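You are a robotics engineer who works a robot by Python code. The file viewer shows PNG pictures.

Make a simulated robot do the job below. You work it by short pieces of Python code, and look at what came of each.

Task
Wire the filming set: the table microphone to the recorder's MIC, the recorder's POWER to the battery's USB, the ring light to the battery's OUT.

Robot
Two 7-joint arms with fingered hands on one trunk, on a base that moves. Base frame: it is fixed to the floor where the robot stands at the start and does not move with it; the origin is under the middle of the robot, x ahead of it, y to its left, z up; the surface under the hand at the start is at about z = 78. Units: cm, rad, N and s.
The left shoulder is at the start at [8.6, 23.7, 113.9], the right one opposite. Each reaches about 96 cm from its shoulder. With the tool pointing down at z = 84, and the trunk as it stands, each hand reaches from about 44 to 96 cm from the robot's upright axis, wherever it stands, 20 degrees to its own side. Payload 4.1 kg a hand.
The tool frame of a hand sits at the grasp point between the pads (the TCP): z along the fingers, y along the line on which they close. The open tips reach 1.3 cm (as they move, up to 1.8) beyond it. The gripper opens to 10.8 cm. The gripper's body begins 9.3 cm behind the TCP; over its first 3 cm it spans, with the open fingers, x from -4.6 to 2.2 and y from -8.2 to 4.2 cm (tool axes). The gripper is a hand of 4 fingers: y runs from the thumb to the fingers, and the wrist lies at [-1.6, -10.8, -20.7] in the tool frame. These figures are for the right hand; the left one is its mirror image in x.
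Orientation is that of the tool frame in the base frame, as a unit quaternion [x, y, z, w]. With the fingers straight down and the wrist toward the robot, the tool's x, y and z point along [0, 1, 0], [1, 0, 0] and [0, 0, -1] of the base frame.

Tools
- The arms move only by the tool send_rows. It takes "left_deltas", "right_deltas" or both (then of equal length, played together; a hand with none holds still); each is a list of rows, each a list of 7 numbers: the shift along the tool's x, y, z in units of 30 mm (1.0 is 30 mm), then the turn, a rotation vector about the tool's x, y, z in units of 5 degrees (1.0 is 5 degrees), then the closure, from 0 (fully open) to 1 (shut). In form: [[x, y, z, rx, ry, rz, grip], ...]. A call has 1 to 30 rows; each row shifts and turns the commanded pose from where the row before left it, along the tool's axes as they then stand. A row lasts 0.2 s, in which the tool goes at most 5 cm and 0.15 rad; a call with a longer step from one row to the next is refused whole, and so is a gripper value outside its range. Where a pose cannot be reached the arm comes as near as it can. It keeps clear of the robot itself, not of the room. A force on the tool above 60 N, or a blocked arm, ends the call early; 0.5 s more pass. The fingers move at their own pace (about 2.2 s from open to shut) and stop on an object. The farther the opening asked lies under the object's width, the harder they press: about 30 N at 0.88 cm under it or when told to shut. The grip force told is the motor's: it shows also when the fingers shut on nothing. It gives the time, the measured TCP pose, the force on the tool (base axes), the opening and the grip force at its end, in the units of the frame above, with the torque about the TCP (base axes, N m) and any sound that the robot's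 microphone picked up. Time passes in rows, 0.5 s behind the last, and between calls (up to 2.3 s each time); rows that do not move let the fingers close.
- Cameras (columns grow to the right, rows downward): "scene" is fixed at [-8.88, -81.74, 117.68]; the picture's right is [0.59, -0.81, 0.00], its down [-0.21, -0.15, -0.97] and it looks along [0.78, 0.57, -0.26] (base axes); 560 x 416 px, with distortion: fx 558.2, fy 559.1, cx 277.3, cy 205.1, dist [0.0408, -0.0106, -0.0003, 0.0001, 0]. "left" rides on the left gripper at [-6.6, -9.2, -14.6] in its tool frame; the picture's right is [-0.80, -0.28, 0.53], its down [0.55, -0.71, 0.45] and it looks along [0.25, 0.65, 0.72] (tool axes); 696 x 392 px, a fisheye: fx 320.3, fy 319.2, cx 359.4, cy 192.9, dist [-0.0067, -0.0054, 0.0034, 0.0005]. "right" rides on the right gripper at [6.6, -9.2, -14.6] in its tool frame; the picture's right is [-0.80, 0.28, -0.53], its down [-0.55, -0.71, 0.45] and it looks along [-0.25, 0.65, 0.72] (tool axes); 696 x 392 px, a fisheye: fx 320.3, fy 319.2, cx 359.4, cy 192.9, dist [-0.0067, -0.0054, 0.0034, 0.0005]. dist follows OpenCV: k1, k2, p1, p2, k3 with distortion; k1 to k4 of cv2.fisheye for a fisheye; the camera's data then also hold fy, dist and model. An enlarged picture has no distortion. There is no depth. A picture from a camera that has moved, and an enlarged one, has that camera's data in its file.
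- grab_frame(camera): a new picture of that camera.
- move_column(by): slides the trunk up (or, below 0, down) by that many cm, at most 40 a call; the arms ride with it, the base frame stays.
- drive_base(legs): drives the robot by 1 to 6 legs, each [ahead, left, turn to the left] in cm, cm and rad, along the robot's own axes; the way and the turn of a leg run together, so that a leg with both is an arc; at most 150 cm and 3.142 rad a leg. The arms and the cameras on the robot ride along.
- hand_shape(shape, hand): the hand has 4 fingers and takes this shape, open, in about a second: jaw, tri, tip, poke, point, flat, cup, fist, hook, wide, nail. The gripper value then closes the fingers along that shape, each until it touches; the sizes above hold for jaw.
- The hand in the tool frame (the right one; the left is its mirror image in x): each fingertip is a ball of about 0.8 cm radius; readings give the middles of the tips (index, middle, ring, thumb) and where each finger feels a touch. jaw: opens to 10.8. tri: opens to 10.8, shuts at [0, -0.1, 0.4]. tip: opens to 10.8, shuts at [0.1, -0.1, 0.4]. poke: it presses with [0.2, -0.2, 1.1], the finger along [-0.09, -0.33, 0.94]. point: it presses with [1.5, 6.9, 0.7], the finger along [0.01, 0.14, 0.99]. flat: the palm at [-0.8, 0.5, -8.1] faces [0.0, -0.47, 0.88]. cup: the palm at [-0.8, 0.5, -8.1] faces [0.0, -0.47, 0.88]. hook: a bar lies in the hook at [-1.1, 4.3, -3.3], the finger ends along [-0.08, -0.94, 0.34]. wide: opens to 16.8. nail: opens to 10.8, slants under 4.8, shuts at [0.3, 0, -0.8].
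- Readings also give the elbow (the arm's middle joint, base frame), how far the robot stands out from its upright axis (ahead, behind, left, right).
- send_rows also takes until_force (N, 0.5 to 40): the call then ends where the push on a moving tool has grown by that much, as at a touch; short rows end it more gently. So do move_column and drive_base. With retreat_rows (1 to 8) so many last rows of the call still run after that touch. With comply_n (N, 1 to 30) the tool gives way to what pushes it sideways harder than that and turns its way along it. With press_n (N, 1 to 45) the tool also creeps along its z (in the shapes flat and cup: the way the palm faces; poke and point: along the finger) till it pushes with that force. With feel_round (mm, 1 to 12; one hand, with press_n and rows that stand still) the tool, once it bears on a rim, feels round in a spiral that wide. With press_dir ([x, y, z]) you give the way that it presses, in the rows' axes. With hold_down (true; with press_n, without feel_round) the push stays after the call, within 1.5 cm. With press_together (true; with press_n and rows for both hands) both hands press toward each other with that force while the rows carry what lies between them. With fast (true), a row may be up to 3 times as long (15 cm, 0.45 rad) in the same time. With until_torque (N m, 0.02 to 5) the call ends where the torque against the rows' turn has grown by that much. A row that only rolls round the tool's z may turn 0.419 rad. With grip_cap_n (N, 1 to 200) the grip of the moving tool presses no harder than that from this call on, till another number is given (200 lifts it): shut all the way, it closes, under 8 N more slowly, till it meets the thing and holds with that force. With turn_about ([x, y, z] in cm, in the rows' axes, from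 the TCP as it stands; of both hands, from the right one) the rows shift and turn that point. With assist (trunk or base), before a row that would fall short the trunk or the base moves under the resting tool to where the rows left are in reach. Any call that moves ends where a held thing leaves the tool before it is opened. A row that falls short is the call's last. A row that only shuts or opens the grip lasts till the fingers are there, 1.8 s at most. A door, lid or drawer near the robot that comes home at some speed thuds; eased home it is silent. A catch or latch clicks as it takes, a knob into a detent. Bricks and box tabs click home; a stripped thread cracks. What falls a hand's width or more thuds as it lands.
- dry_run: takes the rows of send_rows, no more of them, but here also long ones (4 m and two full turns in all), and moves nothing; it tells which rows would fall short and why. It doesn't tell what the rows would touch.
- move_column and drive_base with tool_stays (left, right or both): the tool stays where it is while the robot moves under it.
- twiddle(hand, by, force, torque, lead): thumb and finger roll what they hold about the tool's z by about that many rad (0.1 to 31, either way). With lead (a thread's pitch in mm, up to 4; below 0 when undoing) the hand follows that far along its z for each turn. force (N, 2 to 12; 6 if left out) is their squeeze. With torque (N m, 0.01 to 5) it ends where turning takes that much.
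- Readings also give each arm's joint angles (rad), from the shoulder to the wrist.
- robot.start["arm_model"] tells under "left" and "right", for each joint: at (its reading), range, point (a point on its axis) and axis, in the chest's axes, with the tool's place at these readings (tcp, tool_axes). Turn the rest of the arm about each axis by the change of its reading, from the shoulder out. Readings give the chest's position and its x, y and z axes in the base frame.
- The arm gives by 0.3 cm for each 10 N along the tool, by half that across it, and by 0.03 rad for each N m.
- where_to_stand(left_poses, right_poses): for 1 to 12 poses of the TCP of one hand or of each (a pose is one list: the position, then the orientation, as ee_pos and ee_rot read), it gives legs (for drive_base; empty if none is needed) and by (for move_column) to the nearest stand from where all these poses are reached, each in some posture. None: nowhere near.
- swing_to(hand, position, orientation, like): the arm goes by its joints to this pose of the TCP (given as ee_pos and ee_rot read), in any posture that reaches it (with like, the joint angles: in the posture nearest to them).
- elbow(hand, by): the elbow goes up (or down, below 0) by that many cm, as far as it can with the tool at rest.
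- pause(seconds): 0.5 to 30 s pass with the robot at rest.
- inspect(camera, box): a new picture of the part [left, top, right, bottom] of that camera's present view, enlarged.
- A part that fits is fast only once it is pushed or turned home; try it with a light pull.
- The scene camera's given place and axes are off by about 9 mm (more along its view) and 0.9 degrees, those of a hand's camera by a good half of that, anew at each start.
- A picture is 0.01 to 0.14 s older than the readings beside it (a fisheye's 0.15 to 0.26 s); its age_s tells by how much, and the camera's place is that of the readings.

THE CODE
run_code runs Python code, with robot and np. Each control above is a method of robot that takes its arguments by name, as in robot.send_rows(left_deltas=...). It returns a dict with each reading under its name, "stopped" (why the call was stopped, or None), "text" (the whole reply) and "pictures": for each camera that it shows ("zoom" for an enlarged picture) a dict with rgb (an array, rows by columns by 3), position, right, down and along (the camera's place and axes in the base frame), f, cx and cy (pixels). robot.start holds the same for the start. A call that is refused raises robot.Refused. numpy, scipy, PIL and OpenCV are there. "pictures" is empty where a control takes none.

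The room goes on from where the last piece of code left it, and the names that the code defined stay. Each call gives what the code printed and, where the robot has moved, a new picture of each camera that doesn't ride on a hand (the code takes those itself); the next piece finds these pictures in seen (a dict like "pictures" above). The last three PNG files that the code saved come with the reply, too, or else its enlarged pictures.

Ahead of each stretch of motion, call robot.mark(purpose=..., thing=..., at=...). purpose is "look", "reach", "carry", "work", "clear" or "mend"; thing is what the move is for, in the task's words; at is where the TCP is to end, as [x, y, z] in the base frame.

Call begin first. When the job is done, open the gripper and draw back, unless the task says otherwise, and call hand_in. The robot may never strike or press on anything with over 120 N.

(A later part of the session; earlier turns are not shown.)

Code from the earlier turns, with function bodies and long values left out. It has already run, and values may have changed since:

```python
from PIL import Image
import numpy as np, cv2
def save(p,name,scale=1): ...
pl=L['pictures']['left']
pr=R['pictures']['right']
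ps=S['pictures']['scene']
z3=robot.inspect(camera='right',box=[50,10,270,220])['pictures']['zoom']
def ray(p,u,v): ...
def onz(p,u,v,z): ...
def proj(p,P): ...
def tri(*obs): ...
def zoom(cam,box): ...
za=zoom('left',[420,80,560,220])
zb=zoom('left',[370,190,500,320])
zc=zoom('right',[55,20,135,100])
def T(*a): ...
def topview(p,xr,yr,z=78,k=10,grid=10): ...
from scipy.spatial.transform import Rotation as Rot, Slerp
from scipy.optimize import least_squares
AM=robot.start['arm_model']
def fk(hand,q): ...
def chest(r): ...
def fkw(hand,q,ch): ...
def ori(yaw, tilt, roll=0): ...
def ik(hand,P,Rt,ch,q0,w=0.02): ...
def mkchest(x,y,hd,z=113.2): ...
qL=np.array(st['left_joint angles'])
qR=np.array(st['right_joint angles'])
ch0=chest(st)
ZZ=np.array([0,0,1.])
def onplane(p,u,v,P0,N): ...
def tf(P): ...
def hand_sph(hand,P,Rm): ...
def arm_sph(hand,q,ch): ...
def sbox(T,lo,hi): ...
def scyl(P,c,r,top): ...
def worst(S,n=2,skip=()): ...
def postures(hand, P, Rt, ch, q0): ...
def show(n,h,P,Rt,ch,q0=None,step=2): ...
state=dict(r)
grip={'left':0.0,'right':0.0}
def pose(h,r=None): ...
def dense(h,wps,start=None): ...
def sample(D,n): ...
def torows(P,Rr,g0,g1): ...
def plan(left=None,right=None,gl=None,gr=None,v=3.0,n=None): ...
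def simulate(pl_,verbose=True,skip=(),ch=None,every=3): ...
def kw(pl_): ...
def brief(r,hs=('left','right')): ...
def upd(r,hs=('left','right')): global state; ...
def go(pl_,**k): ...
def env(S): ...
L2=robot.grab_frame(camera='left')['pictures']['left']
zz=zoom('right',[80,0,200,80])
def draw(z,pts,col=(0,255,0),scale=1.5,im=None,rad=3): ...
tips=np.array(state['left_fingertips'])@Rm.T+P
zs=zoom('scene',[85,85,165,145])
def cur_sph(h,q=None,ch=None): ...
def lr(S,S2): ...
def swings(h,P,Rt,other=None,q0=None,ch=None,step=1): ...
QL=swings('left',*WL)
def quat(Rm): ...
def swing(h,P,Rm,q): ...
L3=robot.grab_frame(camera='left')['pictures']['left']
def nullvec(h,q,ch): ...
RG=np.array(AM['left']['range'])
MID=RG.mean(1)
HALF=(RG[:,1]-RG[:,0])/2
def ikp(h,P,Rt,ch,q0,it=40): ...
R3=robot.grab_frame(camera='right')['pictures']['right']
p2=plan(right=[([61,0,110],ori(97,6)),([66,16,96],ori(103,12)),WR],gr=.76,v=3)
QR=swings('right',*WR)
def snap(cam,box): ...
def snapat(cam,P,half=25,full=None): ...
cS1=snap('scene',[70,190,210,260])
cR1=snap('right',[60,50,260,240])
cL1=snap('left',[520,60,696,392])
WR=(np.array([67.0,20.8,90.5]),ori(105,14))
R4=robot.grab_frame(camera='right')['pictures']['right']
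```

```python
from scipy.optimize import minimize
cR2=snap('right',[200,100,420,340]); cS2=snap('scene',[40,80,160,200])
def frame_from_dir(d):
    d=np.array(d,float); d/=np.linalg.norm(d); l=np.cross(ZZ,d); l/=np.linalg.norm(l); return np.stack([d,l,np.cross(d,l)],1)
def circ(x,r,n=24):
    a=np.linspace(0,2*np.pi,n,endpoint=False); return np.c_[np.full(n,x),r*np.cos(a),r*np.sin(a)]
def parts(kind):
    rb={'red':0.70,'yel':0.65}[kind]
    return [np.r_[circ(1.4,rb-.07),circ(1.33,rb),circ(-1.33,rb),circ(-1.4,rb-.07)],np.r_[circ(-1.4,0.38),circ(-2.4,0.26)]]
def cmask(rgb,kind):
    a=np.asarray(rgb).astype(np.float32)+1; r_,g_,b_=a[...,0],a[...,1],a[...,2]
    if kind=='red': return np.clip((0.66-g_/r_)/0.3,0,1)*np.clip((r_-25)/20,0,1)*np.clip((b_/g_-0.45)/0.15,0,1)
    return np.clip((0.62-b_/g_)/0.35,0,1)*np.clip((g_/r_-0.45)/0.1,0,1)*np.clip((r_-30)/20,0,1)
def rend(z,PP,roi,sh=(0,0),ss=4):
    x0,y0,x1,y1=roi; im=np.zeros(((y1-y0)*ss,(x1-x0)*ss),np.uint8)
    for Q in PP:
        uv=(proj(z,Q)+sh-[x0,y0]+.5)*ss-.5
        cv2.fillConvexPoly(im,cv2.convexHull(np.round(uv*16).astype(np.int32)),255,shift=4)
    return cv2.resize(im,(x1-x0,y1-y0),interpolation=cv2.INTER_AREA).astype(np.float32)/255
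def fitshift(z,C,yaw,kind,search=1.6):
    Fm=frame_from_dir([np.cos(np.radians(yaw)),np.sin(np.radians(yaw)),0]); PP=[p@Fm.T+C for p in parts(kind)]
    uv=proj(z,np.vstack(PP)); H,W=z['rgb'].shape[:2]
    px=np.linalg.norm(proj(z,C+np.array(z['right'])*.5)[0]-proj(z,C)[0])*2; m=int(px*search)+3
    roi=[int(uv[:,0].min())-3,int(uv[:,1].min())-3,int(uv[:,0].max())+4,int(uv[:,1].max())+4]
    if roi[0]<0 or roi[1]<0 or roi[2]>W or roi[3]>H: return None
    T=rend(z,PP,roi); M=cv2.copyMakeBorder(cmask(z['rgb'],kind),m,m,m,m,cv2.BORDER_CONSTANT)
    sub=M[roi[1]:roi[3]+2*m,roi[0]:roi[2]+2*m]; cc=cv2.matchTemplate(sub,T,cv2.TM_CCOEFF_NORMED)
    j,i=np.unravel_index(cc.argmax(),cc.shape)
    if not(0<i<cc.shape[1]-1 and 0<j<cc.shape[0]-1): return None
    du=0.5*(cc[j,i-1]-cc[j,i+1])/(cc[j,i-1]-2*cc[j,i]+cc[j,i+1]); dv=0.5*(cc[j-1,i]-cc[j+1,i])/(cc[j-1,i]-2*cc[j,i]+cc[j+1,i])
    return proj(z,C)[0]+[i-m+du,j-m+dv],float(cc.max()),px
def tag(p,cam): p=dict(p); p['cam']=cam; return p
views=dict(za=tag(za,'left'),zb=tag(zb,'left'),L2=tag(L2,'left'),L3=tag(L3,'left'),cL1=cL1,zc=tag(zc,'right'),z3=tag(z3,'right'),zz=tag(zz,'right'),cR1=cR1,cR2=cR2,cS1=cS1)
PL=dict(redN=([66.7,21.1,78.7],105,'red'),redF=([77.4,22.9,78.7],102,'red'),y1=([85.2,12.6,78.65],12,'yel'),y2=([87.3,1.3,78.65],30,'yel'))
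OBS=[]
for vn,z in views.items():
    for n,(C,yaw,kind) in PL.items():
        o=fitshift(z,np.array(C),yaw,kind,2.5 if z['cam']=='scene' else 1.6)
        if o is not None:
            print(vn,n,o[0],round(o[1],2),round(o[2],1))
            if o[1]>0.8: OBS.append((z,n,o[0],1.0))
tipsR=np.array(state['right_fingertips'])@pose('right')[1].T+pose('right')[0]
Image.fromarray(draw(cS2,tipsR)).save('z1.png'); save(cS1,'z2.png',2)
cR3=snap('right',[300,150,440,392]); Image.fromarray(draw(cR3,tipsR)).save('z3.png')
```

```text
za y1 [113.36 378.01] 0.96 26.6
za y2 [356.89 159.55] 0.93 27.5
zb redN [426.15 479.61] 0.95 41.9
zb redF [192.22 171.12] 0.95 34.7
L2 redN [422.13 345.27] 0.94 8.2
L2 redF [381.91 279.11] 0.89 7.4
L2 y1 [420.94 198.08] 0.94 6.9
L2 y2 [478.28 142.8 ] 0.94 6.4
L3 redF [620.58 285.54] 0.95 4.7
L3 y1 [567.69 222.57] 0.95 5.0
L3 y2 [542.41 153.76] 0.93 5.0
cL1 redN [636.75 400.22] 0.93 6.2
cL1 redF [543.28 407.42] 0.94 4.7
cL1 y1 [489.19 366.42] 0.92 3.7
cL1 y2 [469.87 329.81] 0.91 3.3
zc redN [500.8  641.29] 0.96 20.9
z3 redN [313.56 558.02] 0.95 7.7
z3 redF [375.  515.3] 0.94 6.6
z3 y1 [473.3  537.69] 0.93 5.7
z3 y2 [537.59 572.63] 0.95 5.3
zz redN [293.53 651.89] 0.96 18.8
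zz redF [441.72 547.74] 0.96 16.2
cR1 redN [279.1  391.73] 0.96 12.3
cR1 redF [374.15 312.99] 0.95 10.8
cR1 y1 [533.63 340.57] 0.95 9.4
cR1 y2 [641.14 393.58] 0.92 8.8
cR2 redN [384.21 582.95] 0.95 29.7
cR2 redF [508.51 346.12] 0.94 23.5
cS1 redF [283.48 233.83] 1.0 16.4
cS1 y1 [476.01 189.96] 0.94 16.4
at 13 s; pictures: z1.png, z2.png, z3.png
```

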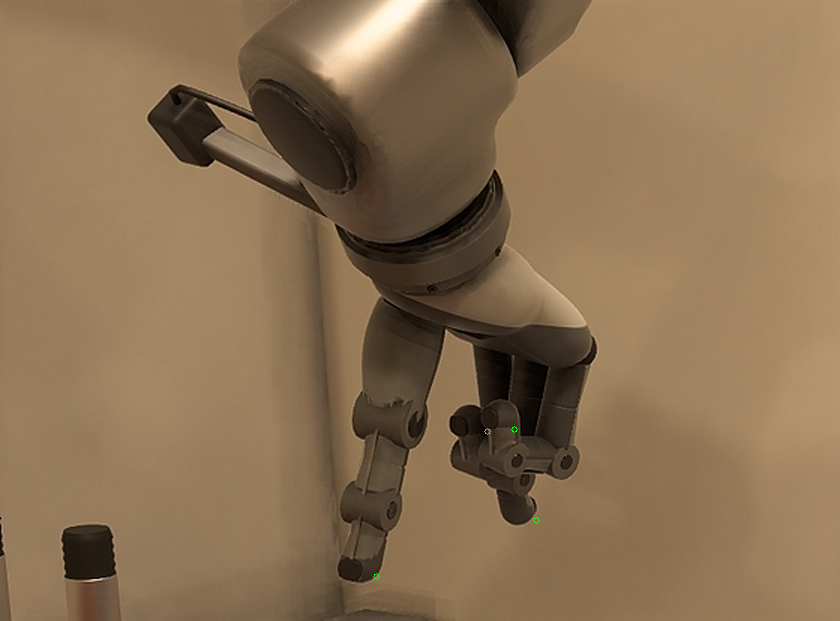

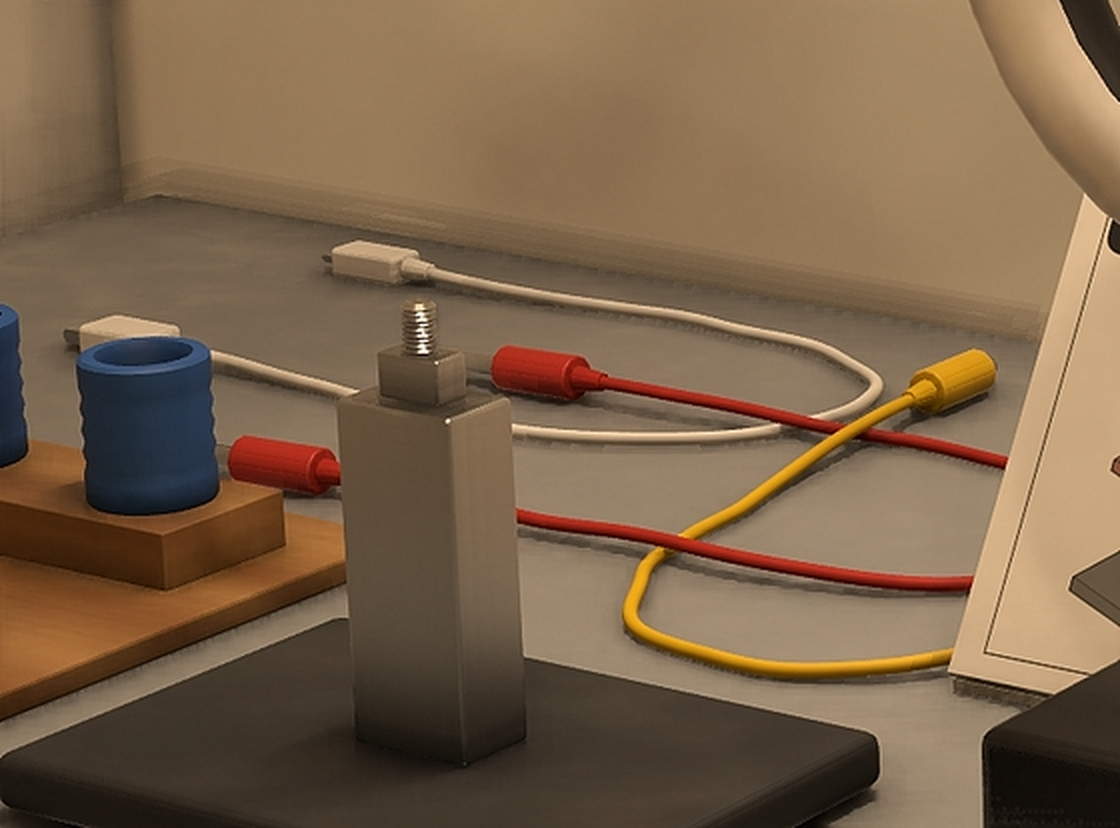

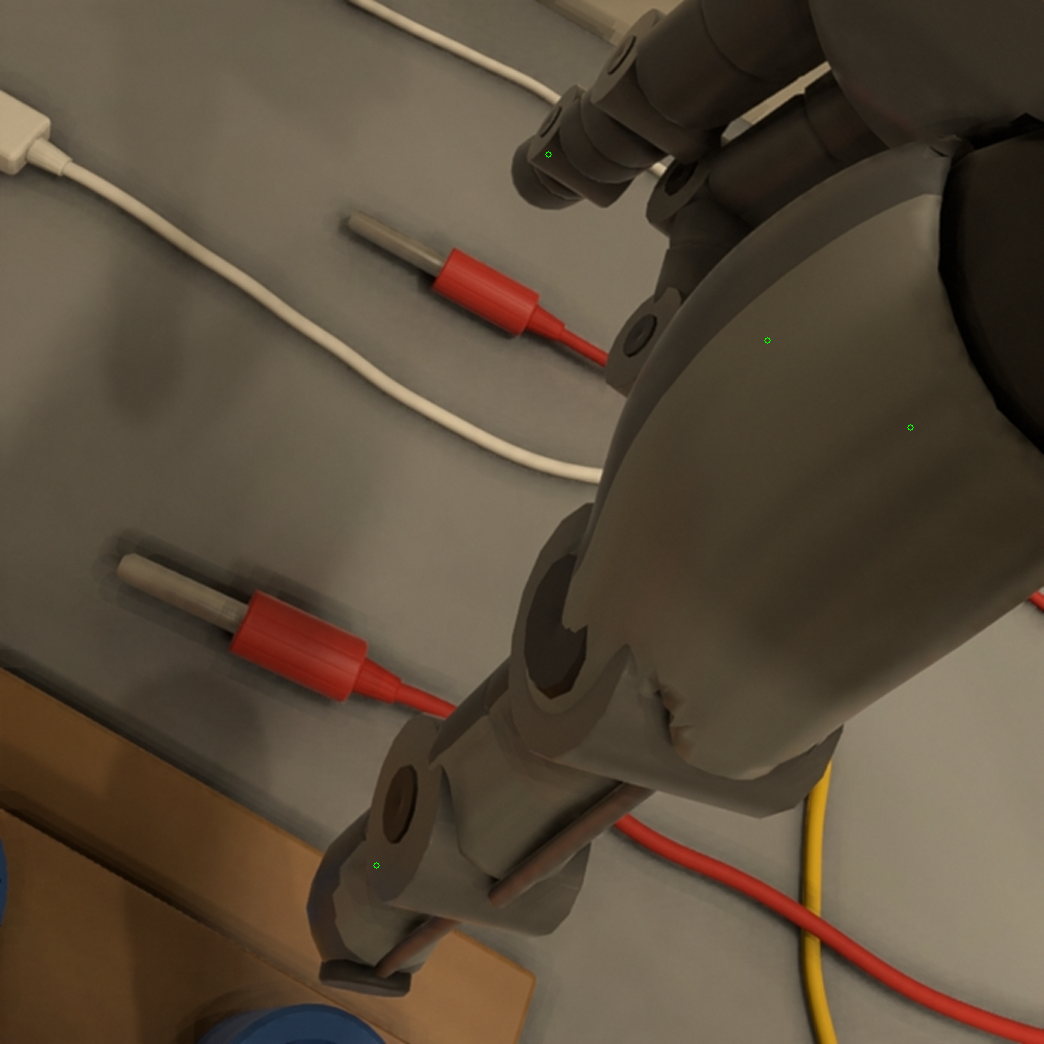

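```python
def ob(z,n,u,v,sc,sig=1.0,cam=None):
    if cam: z=tag(z,cam)
    OBS.append((z,n,np.array([(u+.5)/sc-.5,(v+.5)/sc-.5]),sig))
OBS=[(z,n,uv,max(0.4,0.025*np.linalg.norm(proj(z,np.array(PL[n][0])+np.array(z['right']))[0]-proj(z,PL[n][0])[0])*1.5)) for z,n,uv,_ in OBS]
FIX={'Ri':tipsR[0],'Rt':tipsR[3],'Li':tips[0],'Lt':tips[3]}
ob(cR3,'Ri',551,170,1.5,3);ob(cR3,'Rt',366,908,1.5,5);ob(cS2,'Ri',517,506,1.5,1.5);ob(cS2,'Rt',362,562,1.5,2)
ob(zz,'Lt',470,452,1.5,4,'right');ob(zz,'Li',648,414,1.5,3,'right');ob(zs,'Lt',338,494,1.5,2,'scene');ob(zs,'Li',506,486,1.5,2,'scene')
ob(L2,'Li',686,452,2,1,'left');ob(L2,'Lt',722,574,2,1,'left')
ob(zc,'Ar',527,634,1.5,1,'right');ob(zz,'Ar',234,682,1.5,1,'right');ob(cR3,'Ar',67,168,1.5,1.3)
ob(zc,'Cr',799,508,1.5,1,'right');ob(zz,'Cr',481,567,1.5,1,'right');ob(cS1,'Cr',430,271,2,1);ob(R4,'Cr',611,270,2,1,'right')
for z,c,u,v,sc in [(cS1,None,948,673,2),(pl,'left',1250,325,2),(L2,'left',1216,436,2),(L3,'left',1270,133,2),(pr,'right',428,413,2),(R3,'right',414,453,2)]: ob(z,'cardBL',u,v,sc,1.2,c)
for z,c,u,v,sc in [(L3,'left',888,124,2),(pr,'right',617,53,2),(R3,'right',564,149,2),(ps,'scene',565,304,2.5)]: ob(z,'cardTL',u,v,sc,1.0,c)
for z,c,u,v,sc in [(pl,'left',1040,533,2),(L2,'left',977,661,2),(pr,'right',235,301,2),(R3,'right',243,357,2),(cR3,None,535,975,1.5)]: ob(z,'board',u,v,sc,1.2,c)
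ob(cS1,'redN',278,463,2,1.5)
CP={c:np.zeros(6) for c in ('left','right','scene')}
def cor(z,par=None):
    par=CP[z['cam']] if par is None else par
    M=np.stack([z['right'],z['down'],z['along']],1); M2=M@Rot.from_rotvec(np.radians(par[3:])).as_matrix()
    o=dict(z); o['position']=np.array(z['position'])+M@par[:3]; o['right'],o['down'],o['along']=M2.T; return o
LM={}
def BA(verbose=True,extra=None):
    names=sorted({o[1] for o in OBS if o[1] not in FIX})
    names=[n for n in names if sum(o[1]==n for o in OBS)>=2]
    X0=[LM[n] if n in LM else tri(*[(cor(z),*uv) for z,m,uv,_ in OBS if m==n])[0] for n in names]
    use=[o for o in OBS if o[1] in names or o[1] in FIX]
    cams=['left','right','scene']; pri=np.r_[[.35]*3,[.35]*3,[.35]*3,[.35]*3,.6,.6,1.,[.6]*3]
    def res(x):
        par={c:x[6*i:6*i+6] for i,c in enumerate(cams)}; X={**FIX,**{n:x[18+3*i:21+3*i] for i,n in enumerate(names)}}
        cache={};out=[]
        for z,n,uv,sg in use:
            if id(z) not in cache: cache[id(z)]=cor(z,par[z['cam']])
            out.append((proj(cache[id(z)],X[n])[0]-uv)/sg)
        return np.r_[np.concatenate(out),x[:18]/pri,extra(X) if extra else []]
    r=least_squares(res,np.r_[np.concatenate([CP[c] for c in cams]),np.ravel(X0)],loss='soft_l1')
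    for i,c in enumerate(cams): CP[c]=r.x[6*i:6*i+6]
    sd=np.sqrt(np.diag(np.linalg.inv(r.jac.T@r.jac)))
    for i,n in enumerate(names): LM[n]=r.x[18+3*i:21+3*i]
    if verbose:
        for i,c in enumerate(cams): print(c,CP[c],sd[6*i:6*i+6])
        for i,n in enumerate(names): print(n,LM[n],tf(LM[n]),sd[18+3*i:21+3*i])
        f=res(r.x); print('rms',np.sqrt(np.mean(f[:2*len(use)]**2)).round(2),[(o[0]['cam'],o[1],f[2*i:2*i+2].round(1).tolist()) for i,o in enumerate(use) if np.abs(f[2*i:2*i+2]).max()>2])
BA()
```

```text
left [ 0.1  -0.12 -0.22 -0.01  0.26  1.02] [0.07 0.09 0.13 0.15 0.14 0.1 ]
right [-0.19 -0.28  0.42  0.05  0.15  0.19] [0.08 0.09 0.1  0.12 0.09 0.06]
scene [ 0.2   0.16 -1.29  0.11  0.41 -0.89] [0.42 0.48 0.59 0.21 0.18 0.19]
Ar [72.65 33.42 78.42] [76.98 21.65 78.42] [0.13 0.15 0.23]
Cr [83.33 34.99 78.59] [87.78 21.53 78.59] [0.19 0.19 0.2 ]
board [64.59 13.29 78.45] [65.88  3.02 78.45] [0.09 0.07 0.23]
cardBL [66.62 -5.51 78.46] [ 64.94 -15.87  78.46] [0.1  0.09 0.16]
cardTL [ 81.26  -3.27 104.43] [ 79.74 -15.94 104.43] [0.16 0.1  0.15]
redF [77.62 22.68 78.41] [80.21 10.26 78.41] [0.09 0.06 0.14]
redN [66.71 21.08 78.57] [69.19 10.38 78.57] [0.07 0.05 0.13]
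y1 [84.67 12.26 78.71] [85.55 -1.14 78.71] [0.09 0.06 0.14]
y2 [86.59  0.91 78.62] [ 85.67 -12.65  78.62] [0.14 0.06 0.18]
rms 6.69 [('left', 'y2', [2.6, 0.5]), ('left', 'redF', [-2.6, 0.7]), ('left', 'redF', [-3.3, 0.1]), ('left', 'y1', [-2.1, -0.3]), ('left', 'y2', [-1.8, 2.8]), ('right', 'redN', [3.0, -1.1]), ('right', 'redN', [3.5, -0.2]), ('right', 'redF', [4.0, 1.3]), ('right', 'redN', [-2.7, 1.2]), ('right', 'redF', [-0.2, 2.6]), ('scene', 'redF', [-17.8, -71.6]), ('right', 'Rt', [3.0, 0.5]), ('right', 'Lt', [-2.2, -0.4]), ('right', 'Li', [-0.3, 3.0]), ('right', 'Cr', [-2.8, 0.7]), ('scene', 'redN', [2.1, 1.6])]
at 13 s; pictures: none, as the robot has not moved
```

```python
OBS=[o for o in OBS if not(o[0]['cam']=='scene' and o[1]=='redF')]
ob(cS1,'redF',540,372,2,1.5)
for z,c,u,v,sc in [(pr,'right',155,275,2),(pl,'left',1016,630,2),(cS1,None,143,354,2),(R3,'right',174,341,2)]: ob(z,'cup1',u,v,sc,1.5,c)
for z,c,u,v,sc in [(pr,'right',95,240,2),(pl,'left',900,718,2),(R4,'right',450,722,2),(R3,'right',117,306,2)]: ob(z,'cup2',u,v,sc,1.5,c)
BA()
p=plan(right=[([67.3,20.9,86.5],ori(102,14))],gr=.78,n=9)
go(p)
print(state['right_fingertips'])
cS=snap('scene',[60,140,150,235]); cR=snap('right',[260,180,440,392])
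P,Rm=pose('right'); tp=np.array(state['right_fingertips'])@Rm.T+P
Image.fromarray(draw(cor(cS),np.r_[tp,[LM['cup1'],LM['cup2']]],scale=2)).save('z1.png'); Image.fromarray(draw(cor(cR),np.r_[tp,[LM['redN']]])).save('z2.png')
cL=snapat('left',P,40); Image.fromarray(draw(cor(cL),tp)).save('z3.png')
```

```text
left [ 0.09 -0.16 -0.27 -0.07  0.26  0.98] [0.07 0.09 0.12 0.15 0.13 0.1 ]
right [-0.13 -0.28  0.35  0.05  0.11  0.21] [0.07 0.08 0.09 0.11 0.08 0.05]
scene [ 0.05 -0.2  -1.19 -0.03  0.48 -1.01] [0.36 0.47 0.5  0.21 0.16 0.18]
Ar [72.55 33.34 78.61] [76.87 21.58 78.61] [0.12 0.14 0.21]
Cr [83.49 35.2  78.45] [87.97 21.71 78.45] [0.18 0.18 0.19]
board [64.55 13.27 78.57] [65.83  3.01 78.57] [0.08 0.07 0.22]
cardBL [66.62 -5.53 78.52] [ 64.93 -15.89  78.52] [0.09 0.08 0.14]
cardTL [ 81.24  -3.28 104.48] [ 79.72 -15.94 104.48] [0.16 0.1  0.14]
cup1 [59.49 16.9  84.3 ] [61.4   7.39 84.3 ] [0.11 0.13 0.13]
cup2 [58.4  23.84 84.14] [61.41 14.41 84.14] [0.1  0.12 0.36]
redF [77.46 22.61 78.67] [80.04 10.21 78.67] [0.08 0.05 0.11]
redN [66.66 21.05 78.68] [69.13 10.36 78.68] [0.06 0.05 0.11]
y1 [84.69 12.27 78.7 ] [85.57 -1.13 78.7 ] [0.08 0.05 0.12]
y2 [86.55  0.92 78.69] [ 85.63 -12.63  78.69] [0.14 0.06 0.17]
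rms 1.12 [('left', 'y2', [2.9, 0.5]), ('left', 'redF', [-3.1, 1.1]), ('left', 'redF', [-2.8, -0.3]), ('left', 'y1', [-2.6, 0.2]), ('left', 'y2', [-1.9, 2.9]), ('right', 'redN', [3.5, -1.0]), ('right', 'redN', [3.9, -0.1]), ('right', 'redF', [3.1, 0.5]), ('right', 'redN', [-2.2, 1.3]), ('right', 'Rt', [2.6, -0.0]), ('right', 'Li', [-0.0, 3.7]), ('right', 'Cr', [-2.1, 1.0])]
t 15.6 stopped None base [4.08, -6.7, -0.004] chest z 122.03 out [80.4, 28.9, 54.7, 31.8]
right pos [67.35, 20.71, 86.61] rot [0.624, 0.772, 0.077, -0.093] F [-0.2, 0.4, 0.3] T [-0.01, -0.05, 0.01] w 2.12 gf 0.0 
   tips [0.11, 1.92, 0.5] [-0.12, -2.12, 0.43] elb [48.48, -14.95, 124.38] q [1.719, -0.016, -1.876, 0.944, -1.834, 0.637, -1.627]
  >> right joints allow a turn about the tool's z of: [0.873, -0.349]
  >> stops so far: 1
  err right [ 0.05 -0.19  0.11] [-0.09 -0.19  0.08]
[[0.11, 1.92, 0.5], [-0.88, -0.46, -5.04], [-2.67, -0.85, -5.89], [-0.12, -2.12, 0.43]]
at 16 s; pictures: scene, z1.png, z2.png, z3.png
```

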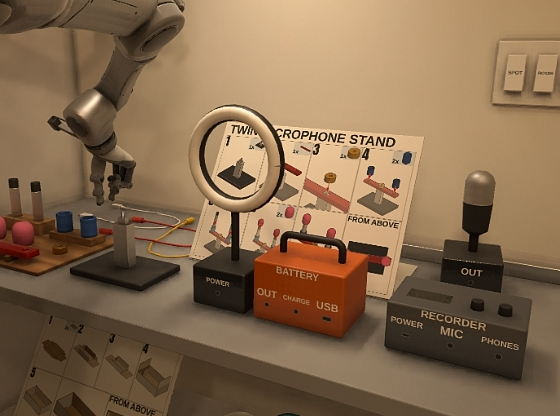

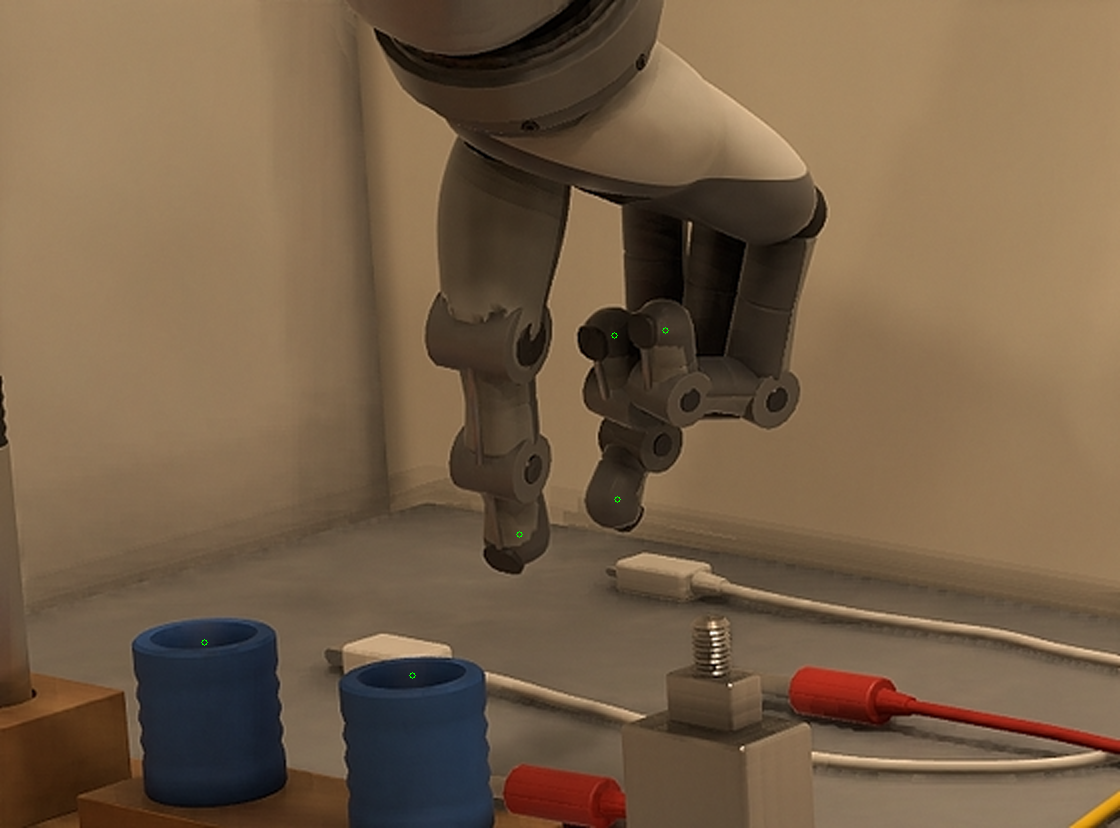

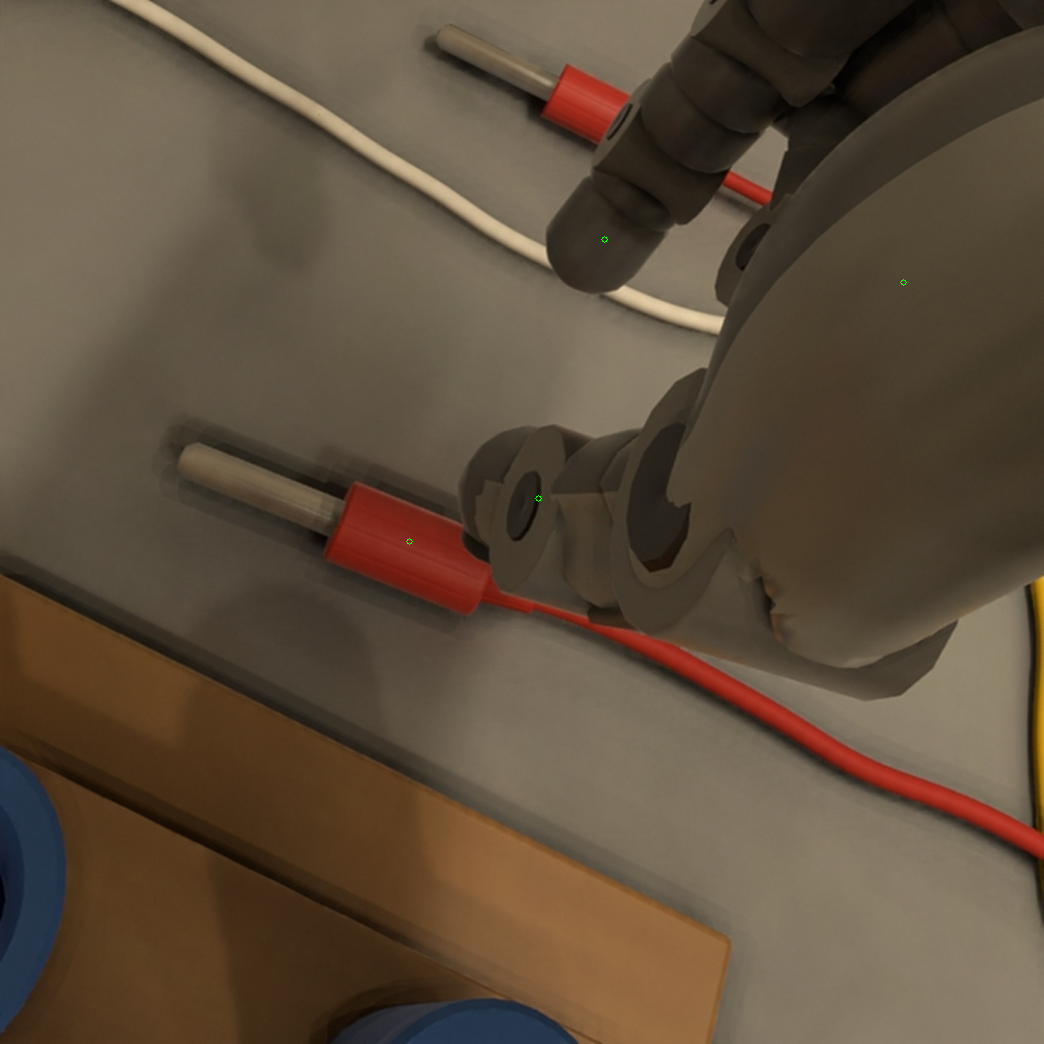

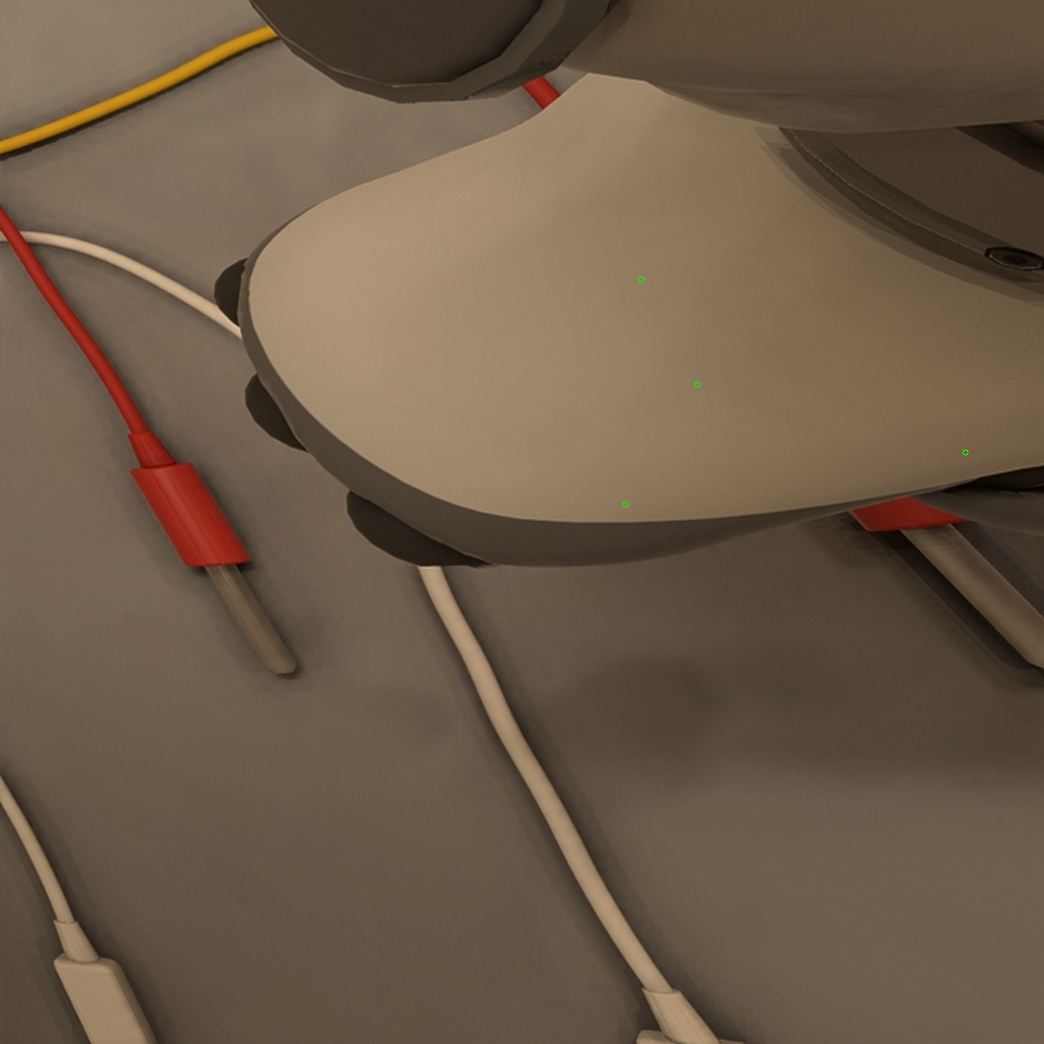

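```python
P,Rm=pose('right')
def intool(h,X,ps_=None):
    P,Rm=pose(h) if ps_ is None else ps_; return (np.array(X)-P)@Rm
mp=intool('right',onplane(cor(cS),530/2,345/2,P+Rm@[-1.6,0,0],Rm[:,0])); mp2=intool('right',onplane(cor(cR),657/1.5,497/1.5,P+Rm@[1.1,0,0],Rm[:,0]))
print('thumb MP',mp,mp2,'ring PIP',intool('right',onplane(cor(cS),776/2,399/2,P+Rm@[-3.6,0,0],Rm[:,0])),'ring DIP',intool('right',onplane(cor(cS),689/2,399/2,P+Rm@[-3.5,0,0],Rm[:,0])))
o=fitshift(cor(cR),LM['redN'],105,'red'); print(o, proj(cor(cR),LM['redN']))
a=onz(cor(cR),186/1.5,458/1.5,78.68); b=onz(cor(cR),340/1.5,520/1.5,78.68); print(a,b,np.degrees(np.arctan2(*(a-b)[[1,0]])))
def dirv(yaw): return np.array([np.cos(np.radians(yaw)),np.sin(np.radians(yaw)),0])
Rg=ori(104.5,14); pin=np.array([0,-0.1,0.46])
G=LM['redN']-0.15*dirv(105); G[2]=78.8; Pg=G-Rg@pin
for pt in ([0,mp2[1]-1.2,mp2[2]],[-1.5,mp2[1]-1.2,mp2[2]]):
    X=Pg+Rg@np.array(pt); print(X,np.linalg.norm((X-LM['cup1'])[:2])-1.9)
```

```text
thumb MP [-1.6  -4.57 -5.84] [ 1.1  -3.84 -4.53] ring PIP [-3.6   2.95 -3.5 ] ring DIP [-3.5  -0.54 -4.22]
(array([273.45, 366.35]), 0.8371019959449768, np.float64(37.47227120454677)) [[272.49 360.41]]
[65.56 25.08 78.68] [66.25 22.26 78.68] 103.67193986201518
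[62.22 18.5  83.65] 1.2714401304014702
[62.59 17.09 83.28] 1.2086510041528347
at 16 s; pictures: none, as the robot has not moved
```

```python
Rg=ori(104,14); G=LM['redN']-0.15*dirv(104)+np.array([-0.05,0,0]); G[2]=78.65; Pg=G-Rg@pin
p=plan(right=[(Pg+[0,0,3],Rg),(Pg,Rg)],gr=.76,n=12)
go(p,until_force=3)
P,Rm=pose('right'); tp=np.array(state['right_fingertips'])@Rm.T+P; print(tp)
cR=snap('right',[280,190,440,370]); Image.fromarray(draw(cor(cR),np.r_[tp,[LM['redN']]])).save('z2.png')
```

```text
t 19.5 stopped stopped in row 12 (right hand): the force on the tool changed by as much as was asked; the commanded pose now lies on the row's line, as far along as the tool got base [4.08, -6.7, -0.004] chest z 121.85 out [80.5, 28.9, 54.6, 31.8]
right pos [66.74, 20.79, 79.35] rot [0.611, 0.783, 0.071, -0.095] F [0.4, -0.2, 0.2] T [-0.01, 0.03, 0.02] w 2.37 gf 0.1 
   tips [-0.03, 1.98, 0.53] [-0.09, -2.05, 0.29] elb [47.67, -16.19, 114.81] q [1.449, -0.052, -1.632, 0.831, -2.121, 0.705, -1.782]
  >> right_touch: [-, -, -, [-0.74, -2.37, 1.15]]
  >> right joints allow a turn about the tool's z of: [0.698, -0.349]
  >> stops so far: 1
  >> stopped in row 12 (right hand): the force on the tool changed by as much as was asked; the commanded pose now lies on the row's line, as far along as the tool got
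  err right [-0.03 -0.03  0.25] [-0.44  0.18  0.1 ]
[[68.63 21.36 78.82]
 [66.81 18.7  84.04]
 [66.91 16.73 84.45]
 [64.76 20.27 79.06]]
at 19 s; pictures: scene, z2.png
```

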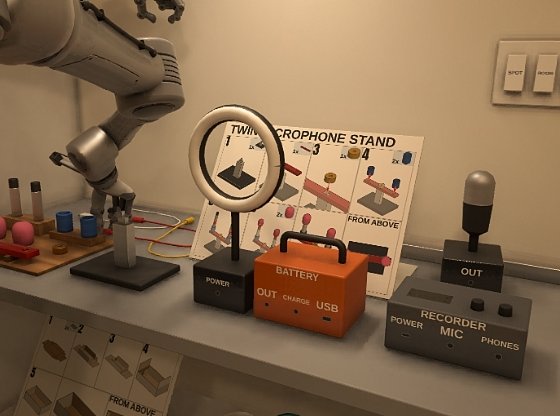

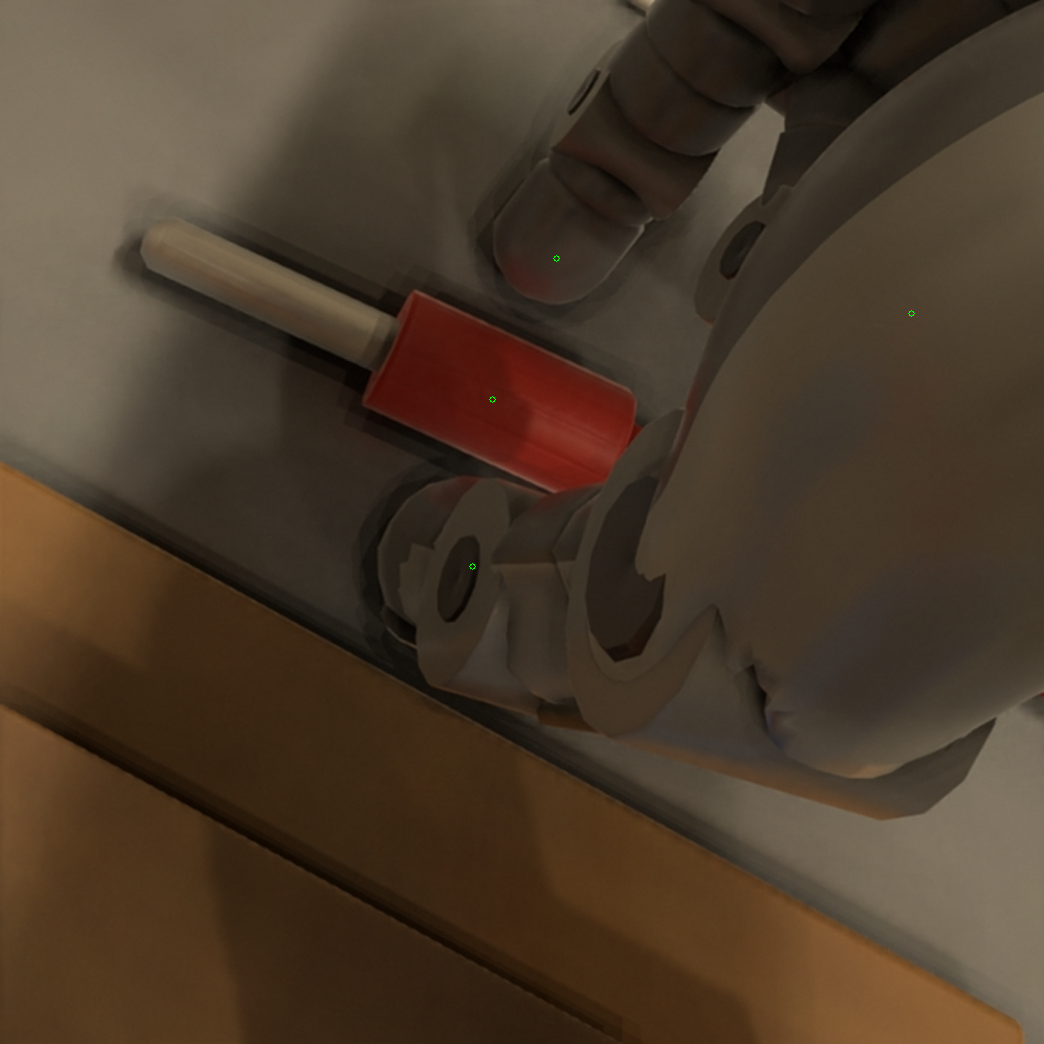

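```python
def hold(h,g,n=1,**k):
    r=robot.send_rows(**{h+'_deltas':[[0,0,0,0,0,0,g]]*n},**k); grip[h]=g; return upd(r,(h,))
robot.mark(purpose='reach',thing='microphone lead, first plug',at=state['right_ee_pos'])
hold('right',1.0,grip_cap_n=15)
P,Rm=pose('right'); tp=np.array(state['right_fingertips'])@Rm.T+P; print(tp)
cR=snap('right',[280,190,440,370]); Image.fromarray(draw(cor(cR),np.r_[tp,[LM['redN']]])).save('z2.png')
```

```text
t 21.0 stopped None base [4.08, -6.7, -0.004] chest z 121.85 out [80.5, 28.9, 54.6, 31.8]
right pos [66.7, 20.79, 79.34] rot [0.611, 0.783, 0.071, -0.095] F [1.0, -0.9, 0.4] T [-0.05, 0.01, -0.01] w 0.57 gf 14.9 
   tips [0.27, 0.93, 0.46] [0.02, -1.31, 0.26] elb [47.67, -16.19, 114.81] q [1.449, -0.052, -1.634, 0.833, -2.122, 0.707, -1.778]
  >> left_mean force: [-0.05, 0.16, -0.17]
  >> right_mean force: [-0.16, -0.19, 0.89]
  >> right_touch: [[0.16, 0.43, 0.53], -, -, [-0.07, -0.82, 0.52]]
  >> right joints allow a turn about the tool's z of: [0.698, -0.349]
  >> stops so far: 1
[[67.51 21.38 78.95]
 [66.89 18.55 84.72]
 [67.05 16.52 85.17]
 [65.41 20.55 79.1 ]]
at 21 s; pictures: scene, z2.png
```

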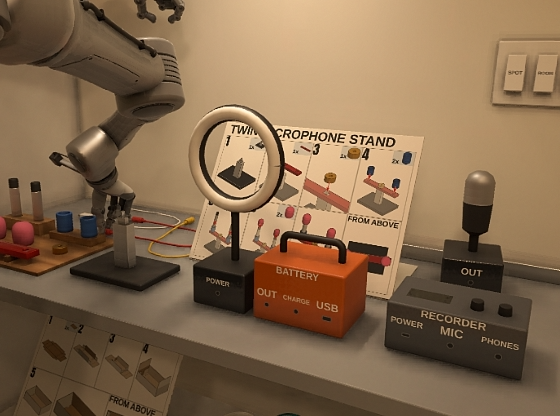

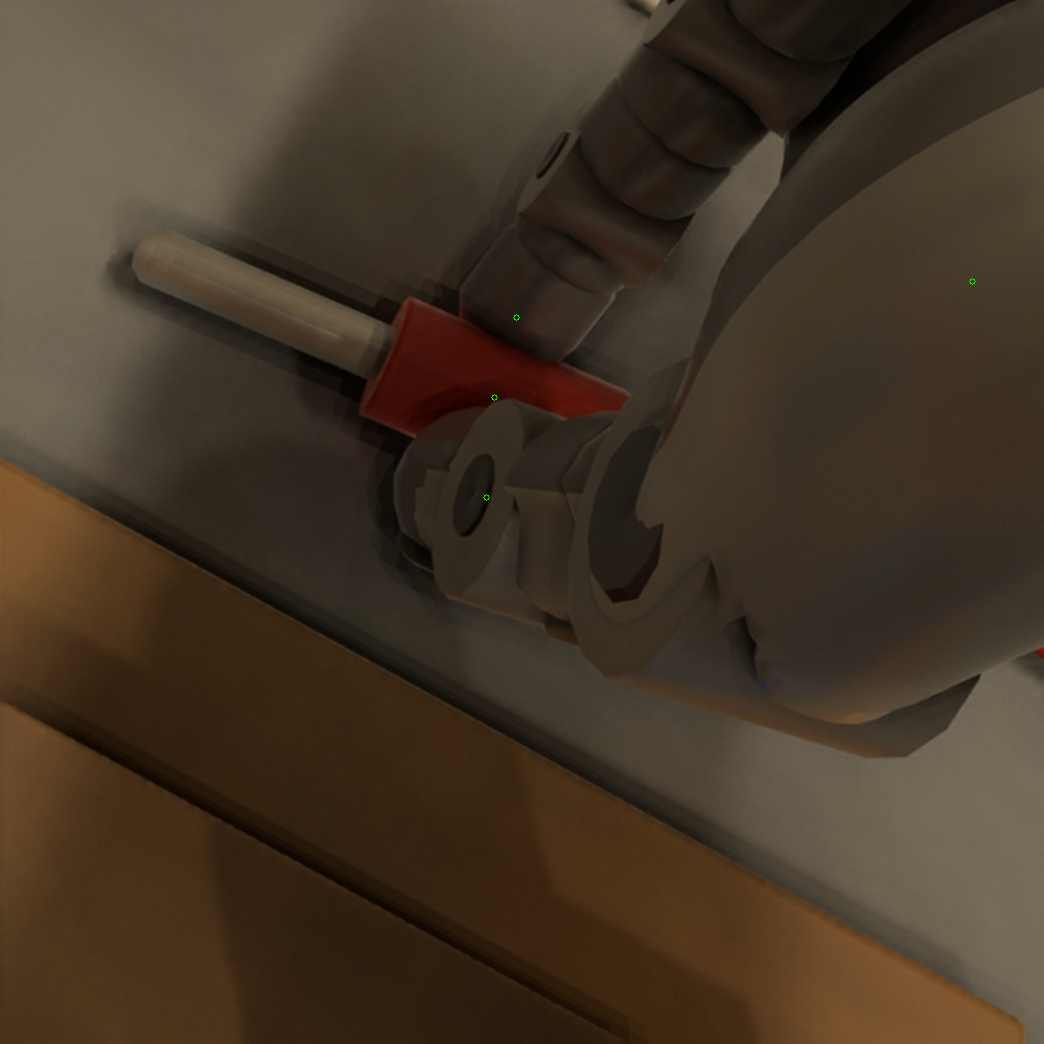

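```python
robot.mark(purpose='carry',thing='microphone lead, first plug',at=[67.2,19.5,85])
P,Rm=pose('right')
p=plan(right=[(P+[0.1,0,2],Rm),(P+[0.5,-1,6],Rm)],n=7); go(p)
P,Rm=pose('right'); tp=np.array(state['right_fingertips'])@Rm.T+P; print(tp)
cR=snap('right',[280,190,440,370]); Image.fromarray(draw(cor(cR),tp)).save('z2.png')
cS=snapat('scene',P,22); Image.fromarray(draw(cor(cS),tp)).save('z1.png')
```

```text
t 22.7 stopped None base [4.08, -6.7, -0.004] chest z 121.83 out [80.5, 28.9, 54.6, 31.4]
right pos [67.12, 19.79, 85.43] rot [0.611, 0.783, 0.071, -0.094] F [0.7, 0.7, -0.6] T [-0.02, -0.03, 0.0] w 0.58 gf 14.2 
   tips [0.27, 0.93, 0.46] [0.02, -1.31, 0.26] elb [49.57, -18.86, 117.78] q [1.508, 0.052, -1.543, 0.991, -2.124, 0.812, -1.78]
  >> right_touch: [[0.19, 0.47, 0.5], -, -, [-0.02, -0.78, 0.45]]
  >> right joints allow a turn about the tool's z of: [0.873, -0.524]
  >> stops so far: 1
  err right [-0.08  0.    0.09] [-0.07 -0.09 -0.01]
[[67.93 20.38 85.04]
 [67.35 17.45 91.35]
 [67.78 15.58 91.8 ]
 [65.83 19.55 85.19]]
at 23 s; pictures: scene, z2.png, z1.png
```

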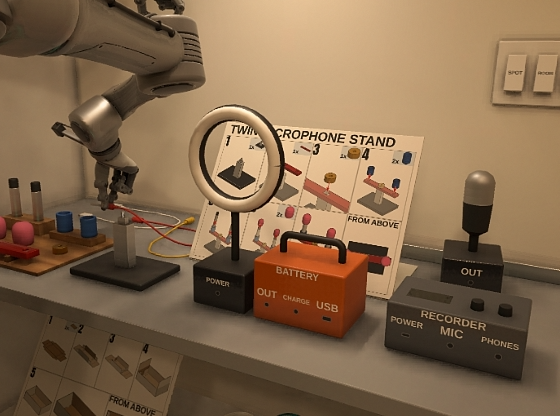

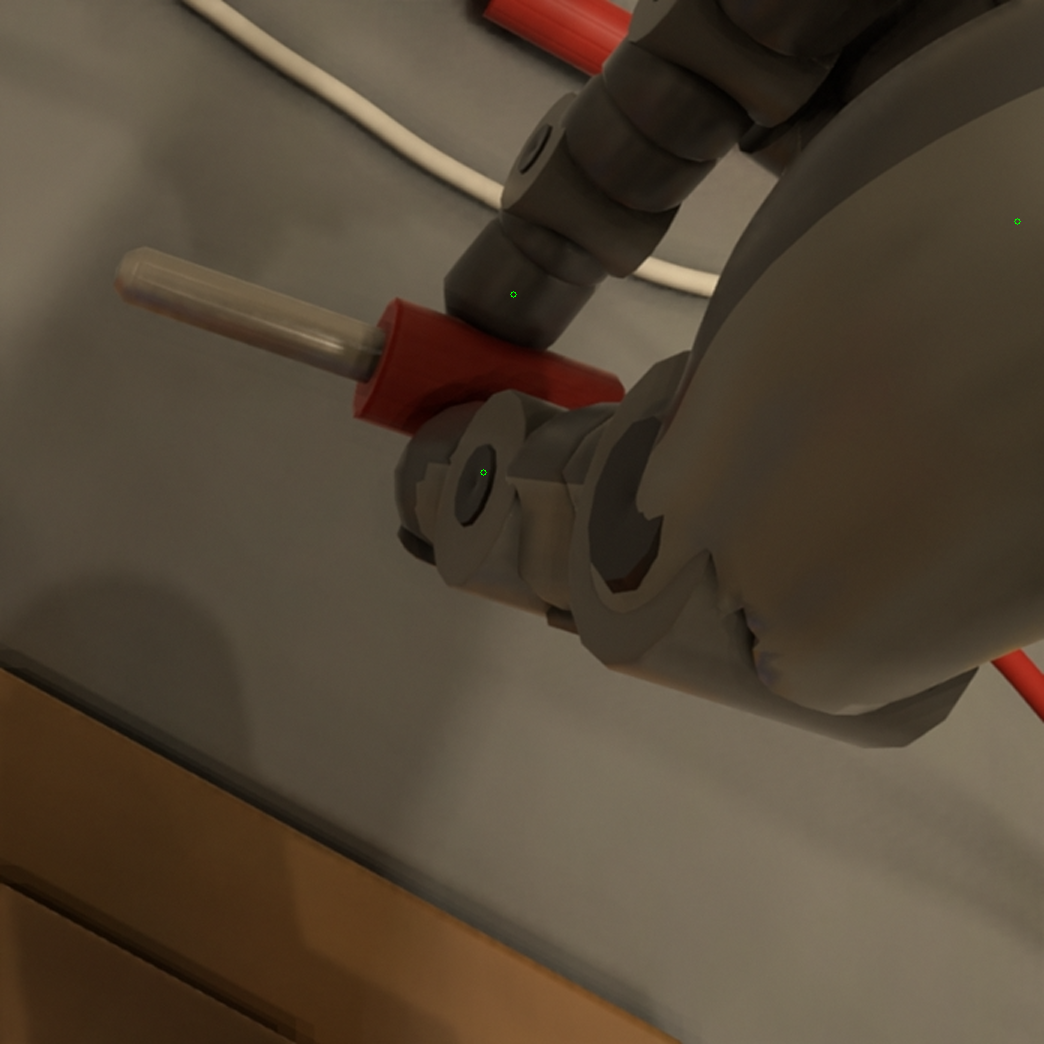

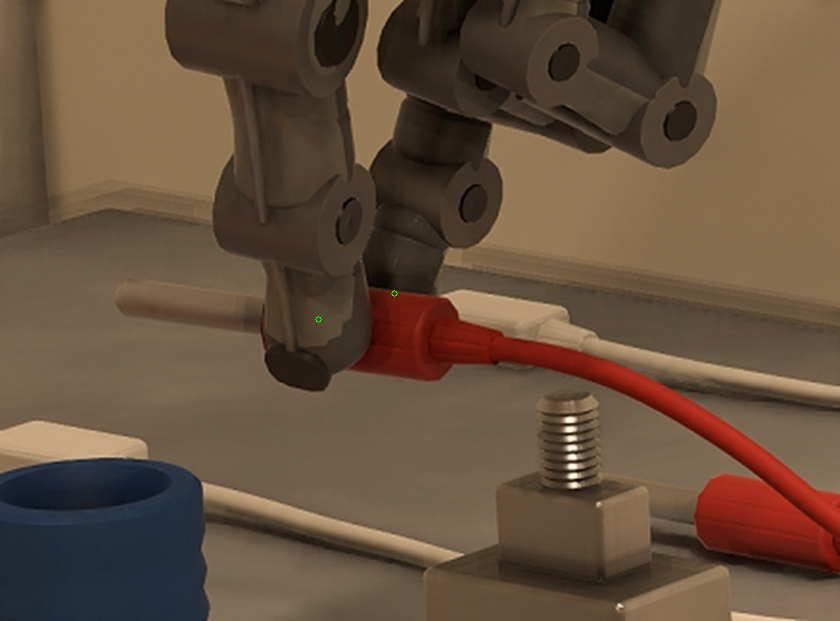

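```python
def px(u,v,sc=1.5): return (u+.5)/sc-.5,(v+.5)/sc-.5
tipw,e=tri((cor(cR),*px(122,274)),(cor(cS),*px(119,297))); print('tip',intool('right',tipw),e)
fr=onplane(cor(cR),*px(376,357),pose('right')[0]-[0,0,0.65],ZZ); print('front',intool('right',fr))
print('rear',intool('right',onplane(cor(cS),*px(441,338),P+Rm@[0,-0.1,0],Rm[:,1])))
WAIT=(np.array([61,-4.5,104.]),ori(95,14))
p=plan(right=[([66,12,95],ori(101,14)),WAIT],v=2.5)
simulate(p,every=2)
SR=np.r_[hand_sph('right',*WAIT)]
for n,Pp,Rp in [('y1',[84.7,12.3,79],ori(12,35)),('mid',[78,17,85],ori(55,35)),('put',[69.5,22,79],ori(100,35)),('put up',[69.5,22,85],ori(100,35)),('redF',[77.5,22.6,79],ori(102,40))]:
    S=hand_sph('left',np.array(Pp),Rp); print(n,lr(S,SR),worst(S,3))
```

```text
tip [ 4.19 -0.79  1.54] [0.0, 0.0]
front [ 1.35 -0.38  1.  ]
rear [-1.45 -0.1   0.36]
0  r [67. 20. 85.] e0.0 elb[ 49. -19. 118.] [(2.1, 'cup1', 9), (3.3, 'ring', 22)] LR 20.5
2  r [67. 18. 88.] e0.0 elb[ 50. -21. 120.] [(3.9, 'ring', 22), (4.0, 'cup1', 9)] LR 18.6
4  r [67. 15. 92.] e0.0 elb[ 51. -24. 123.] [(5.8, 'ring', 23), (7.9, 'cup1', 9)] LR 16.2
6  r [66. 12. 95.] e0.0 elb[ 52. -28. 126.] [(7.0, 'ring', 24), (11.8, 'card', 8)] LR 15.2
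8  r [65.  8. 98.] e0.0 elb[ 51. -32. 128.] [(8.5, 'ring', 24), (10.1, 'card', 7)] LR 15.8
10  r [ 64.   4. 101.] e0.0 elb[ 51. -36. 130.] [(9.4, 'ring', 25), (9.5, 'card', 7)] LR 17.1
12  r [ 62.  -1. 103.] e0.0 elb[ 49. -40. 132.] [(10.2, 'ring', 13), (11.0, 'card', 4)] LR 18.9
14  r [ 61.  -4. 104.] e0.0 elb[ 48. -43. 133.] [(8.4, 'ring', 12), (12.6, 'card', 0)] LR 20.9
15  r [ 61.  -4. 104.] e0.0 elb[ 48. -44. 133.] [(8.0, 'ring', 12), (12.9, 'card', 0)] LR 21.4
q end {'right': array([ 1.69,  0.81, -1.48,  1.91, -2.03,  1.08, -1.5 ])}
y1 20.1 [(1.2, 'table', 0), (4.7, 'cup1', 17), (5.3, 'wall', 7)]
mid 11.6 [(6.7, 'cup1', 16), (7.2, 'table', 0), (8.9, 'wall', 7)]
put 9.5 [(1.2, 'table', 0), (1.8, 'board', 9), (2.2, 'cup1', 11)]
put up 7.2 [(4.3, 'cup1', 9), (5.5, 'cup2', 9), (6.9, 'board', 9)]
redF 9.5 [(1.1, 'table', 0), (6.6, 'card', 17), (6.9, 'wall', 1)]
at 23 s; pictures: none, as the robot has not moved
```

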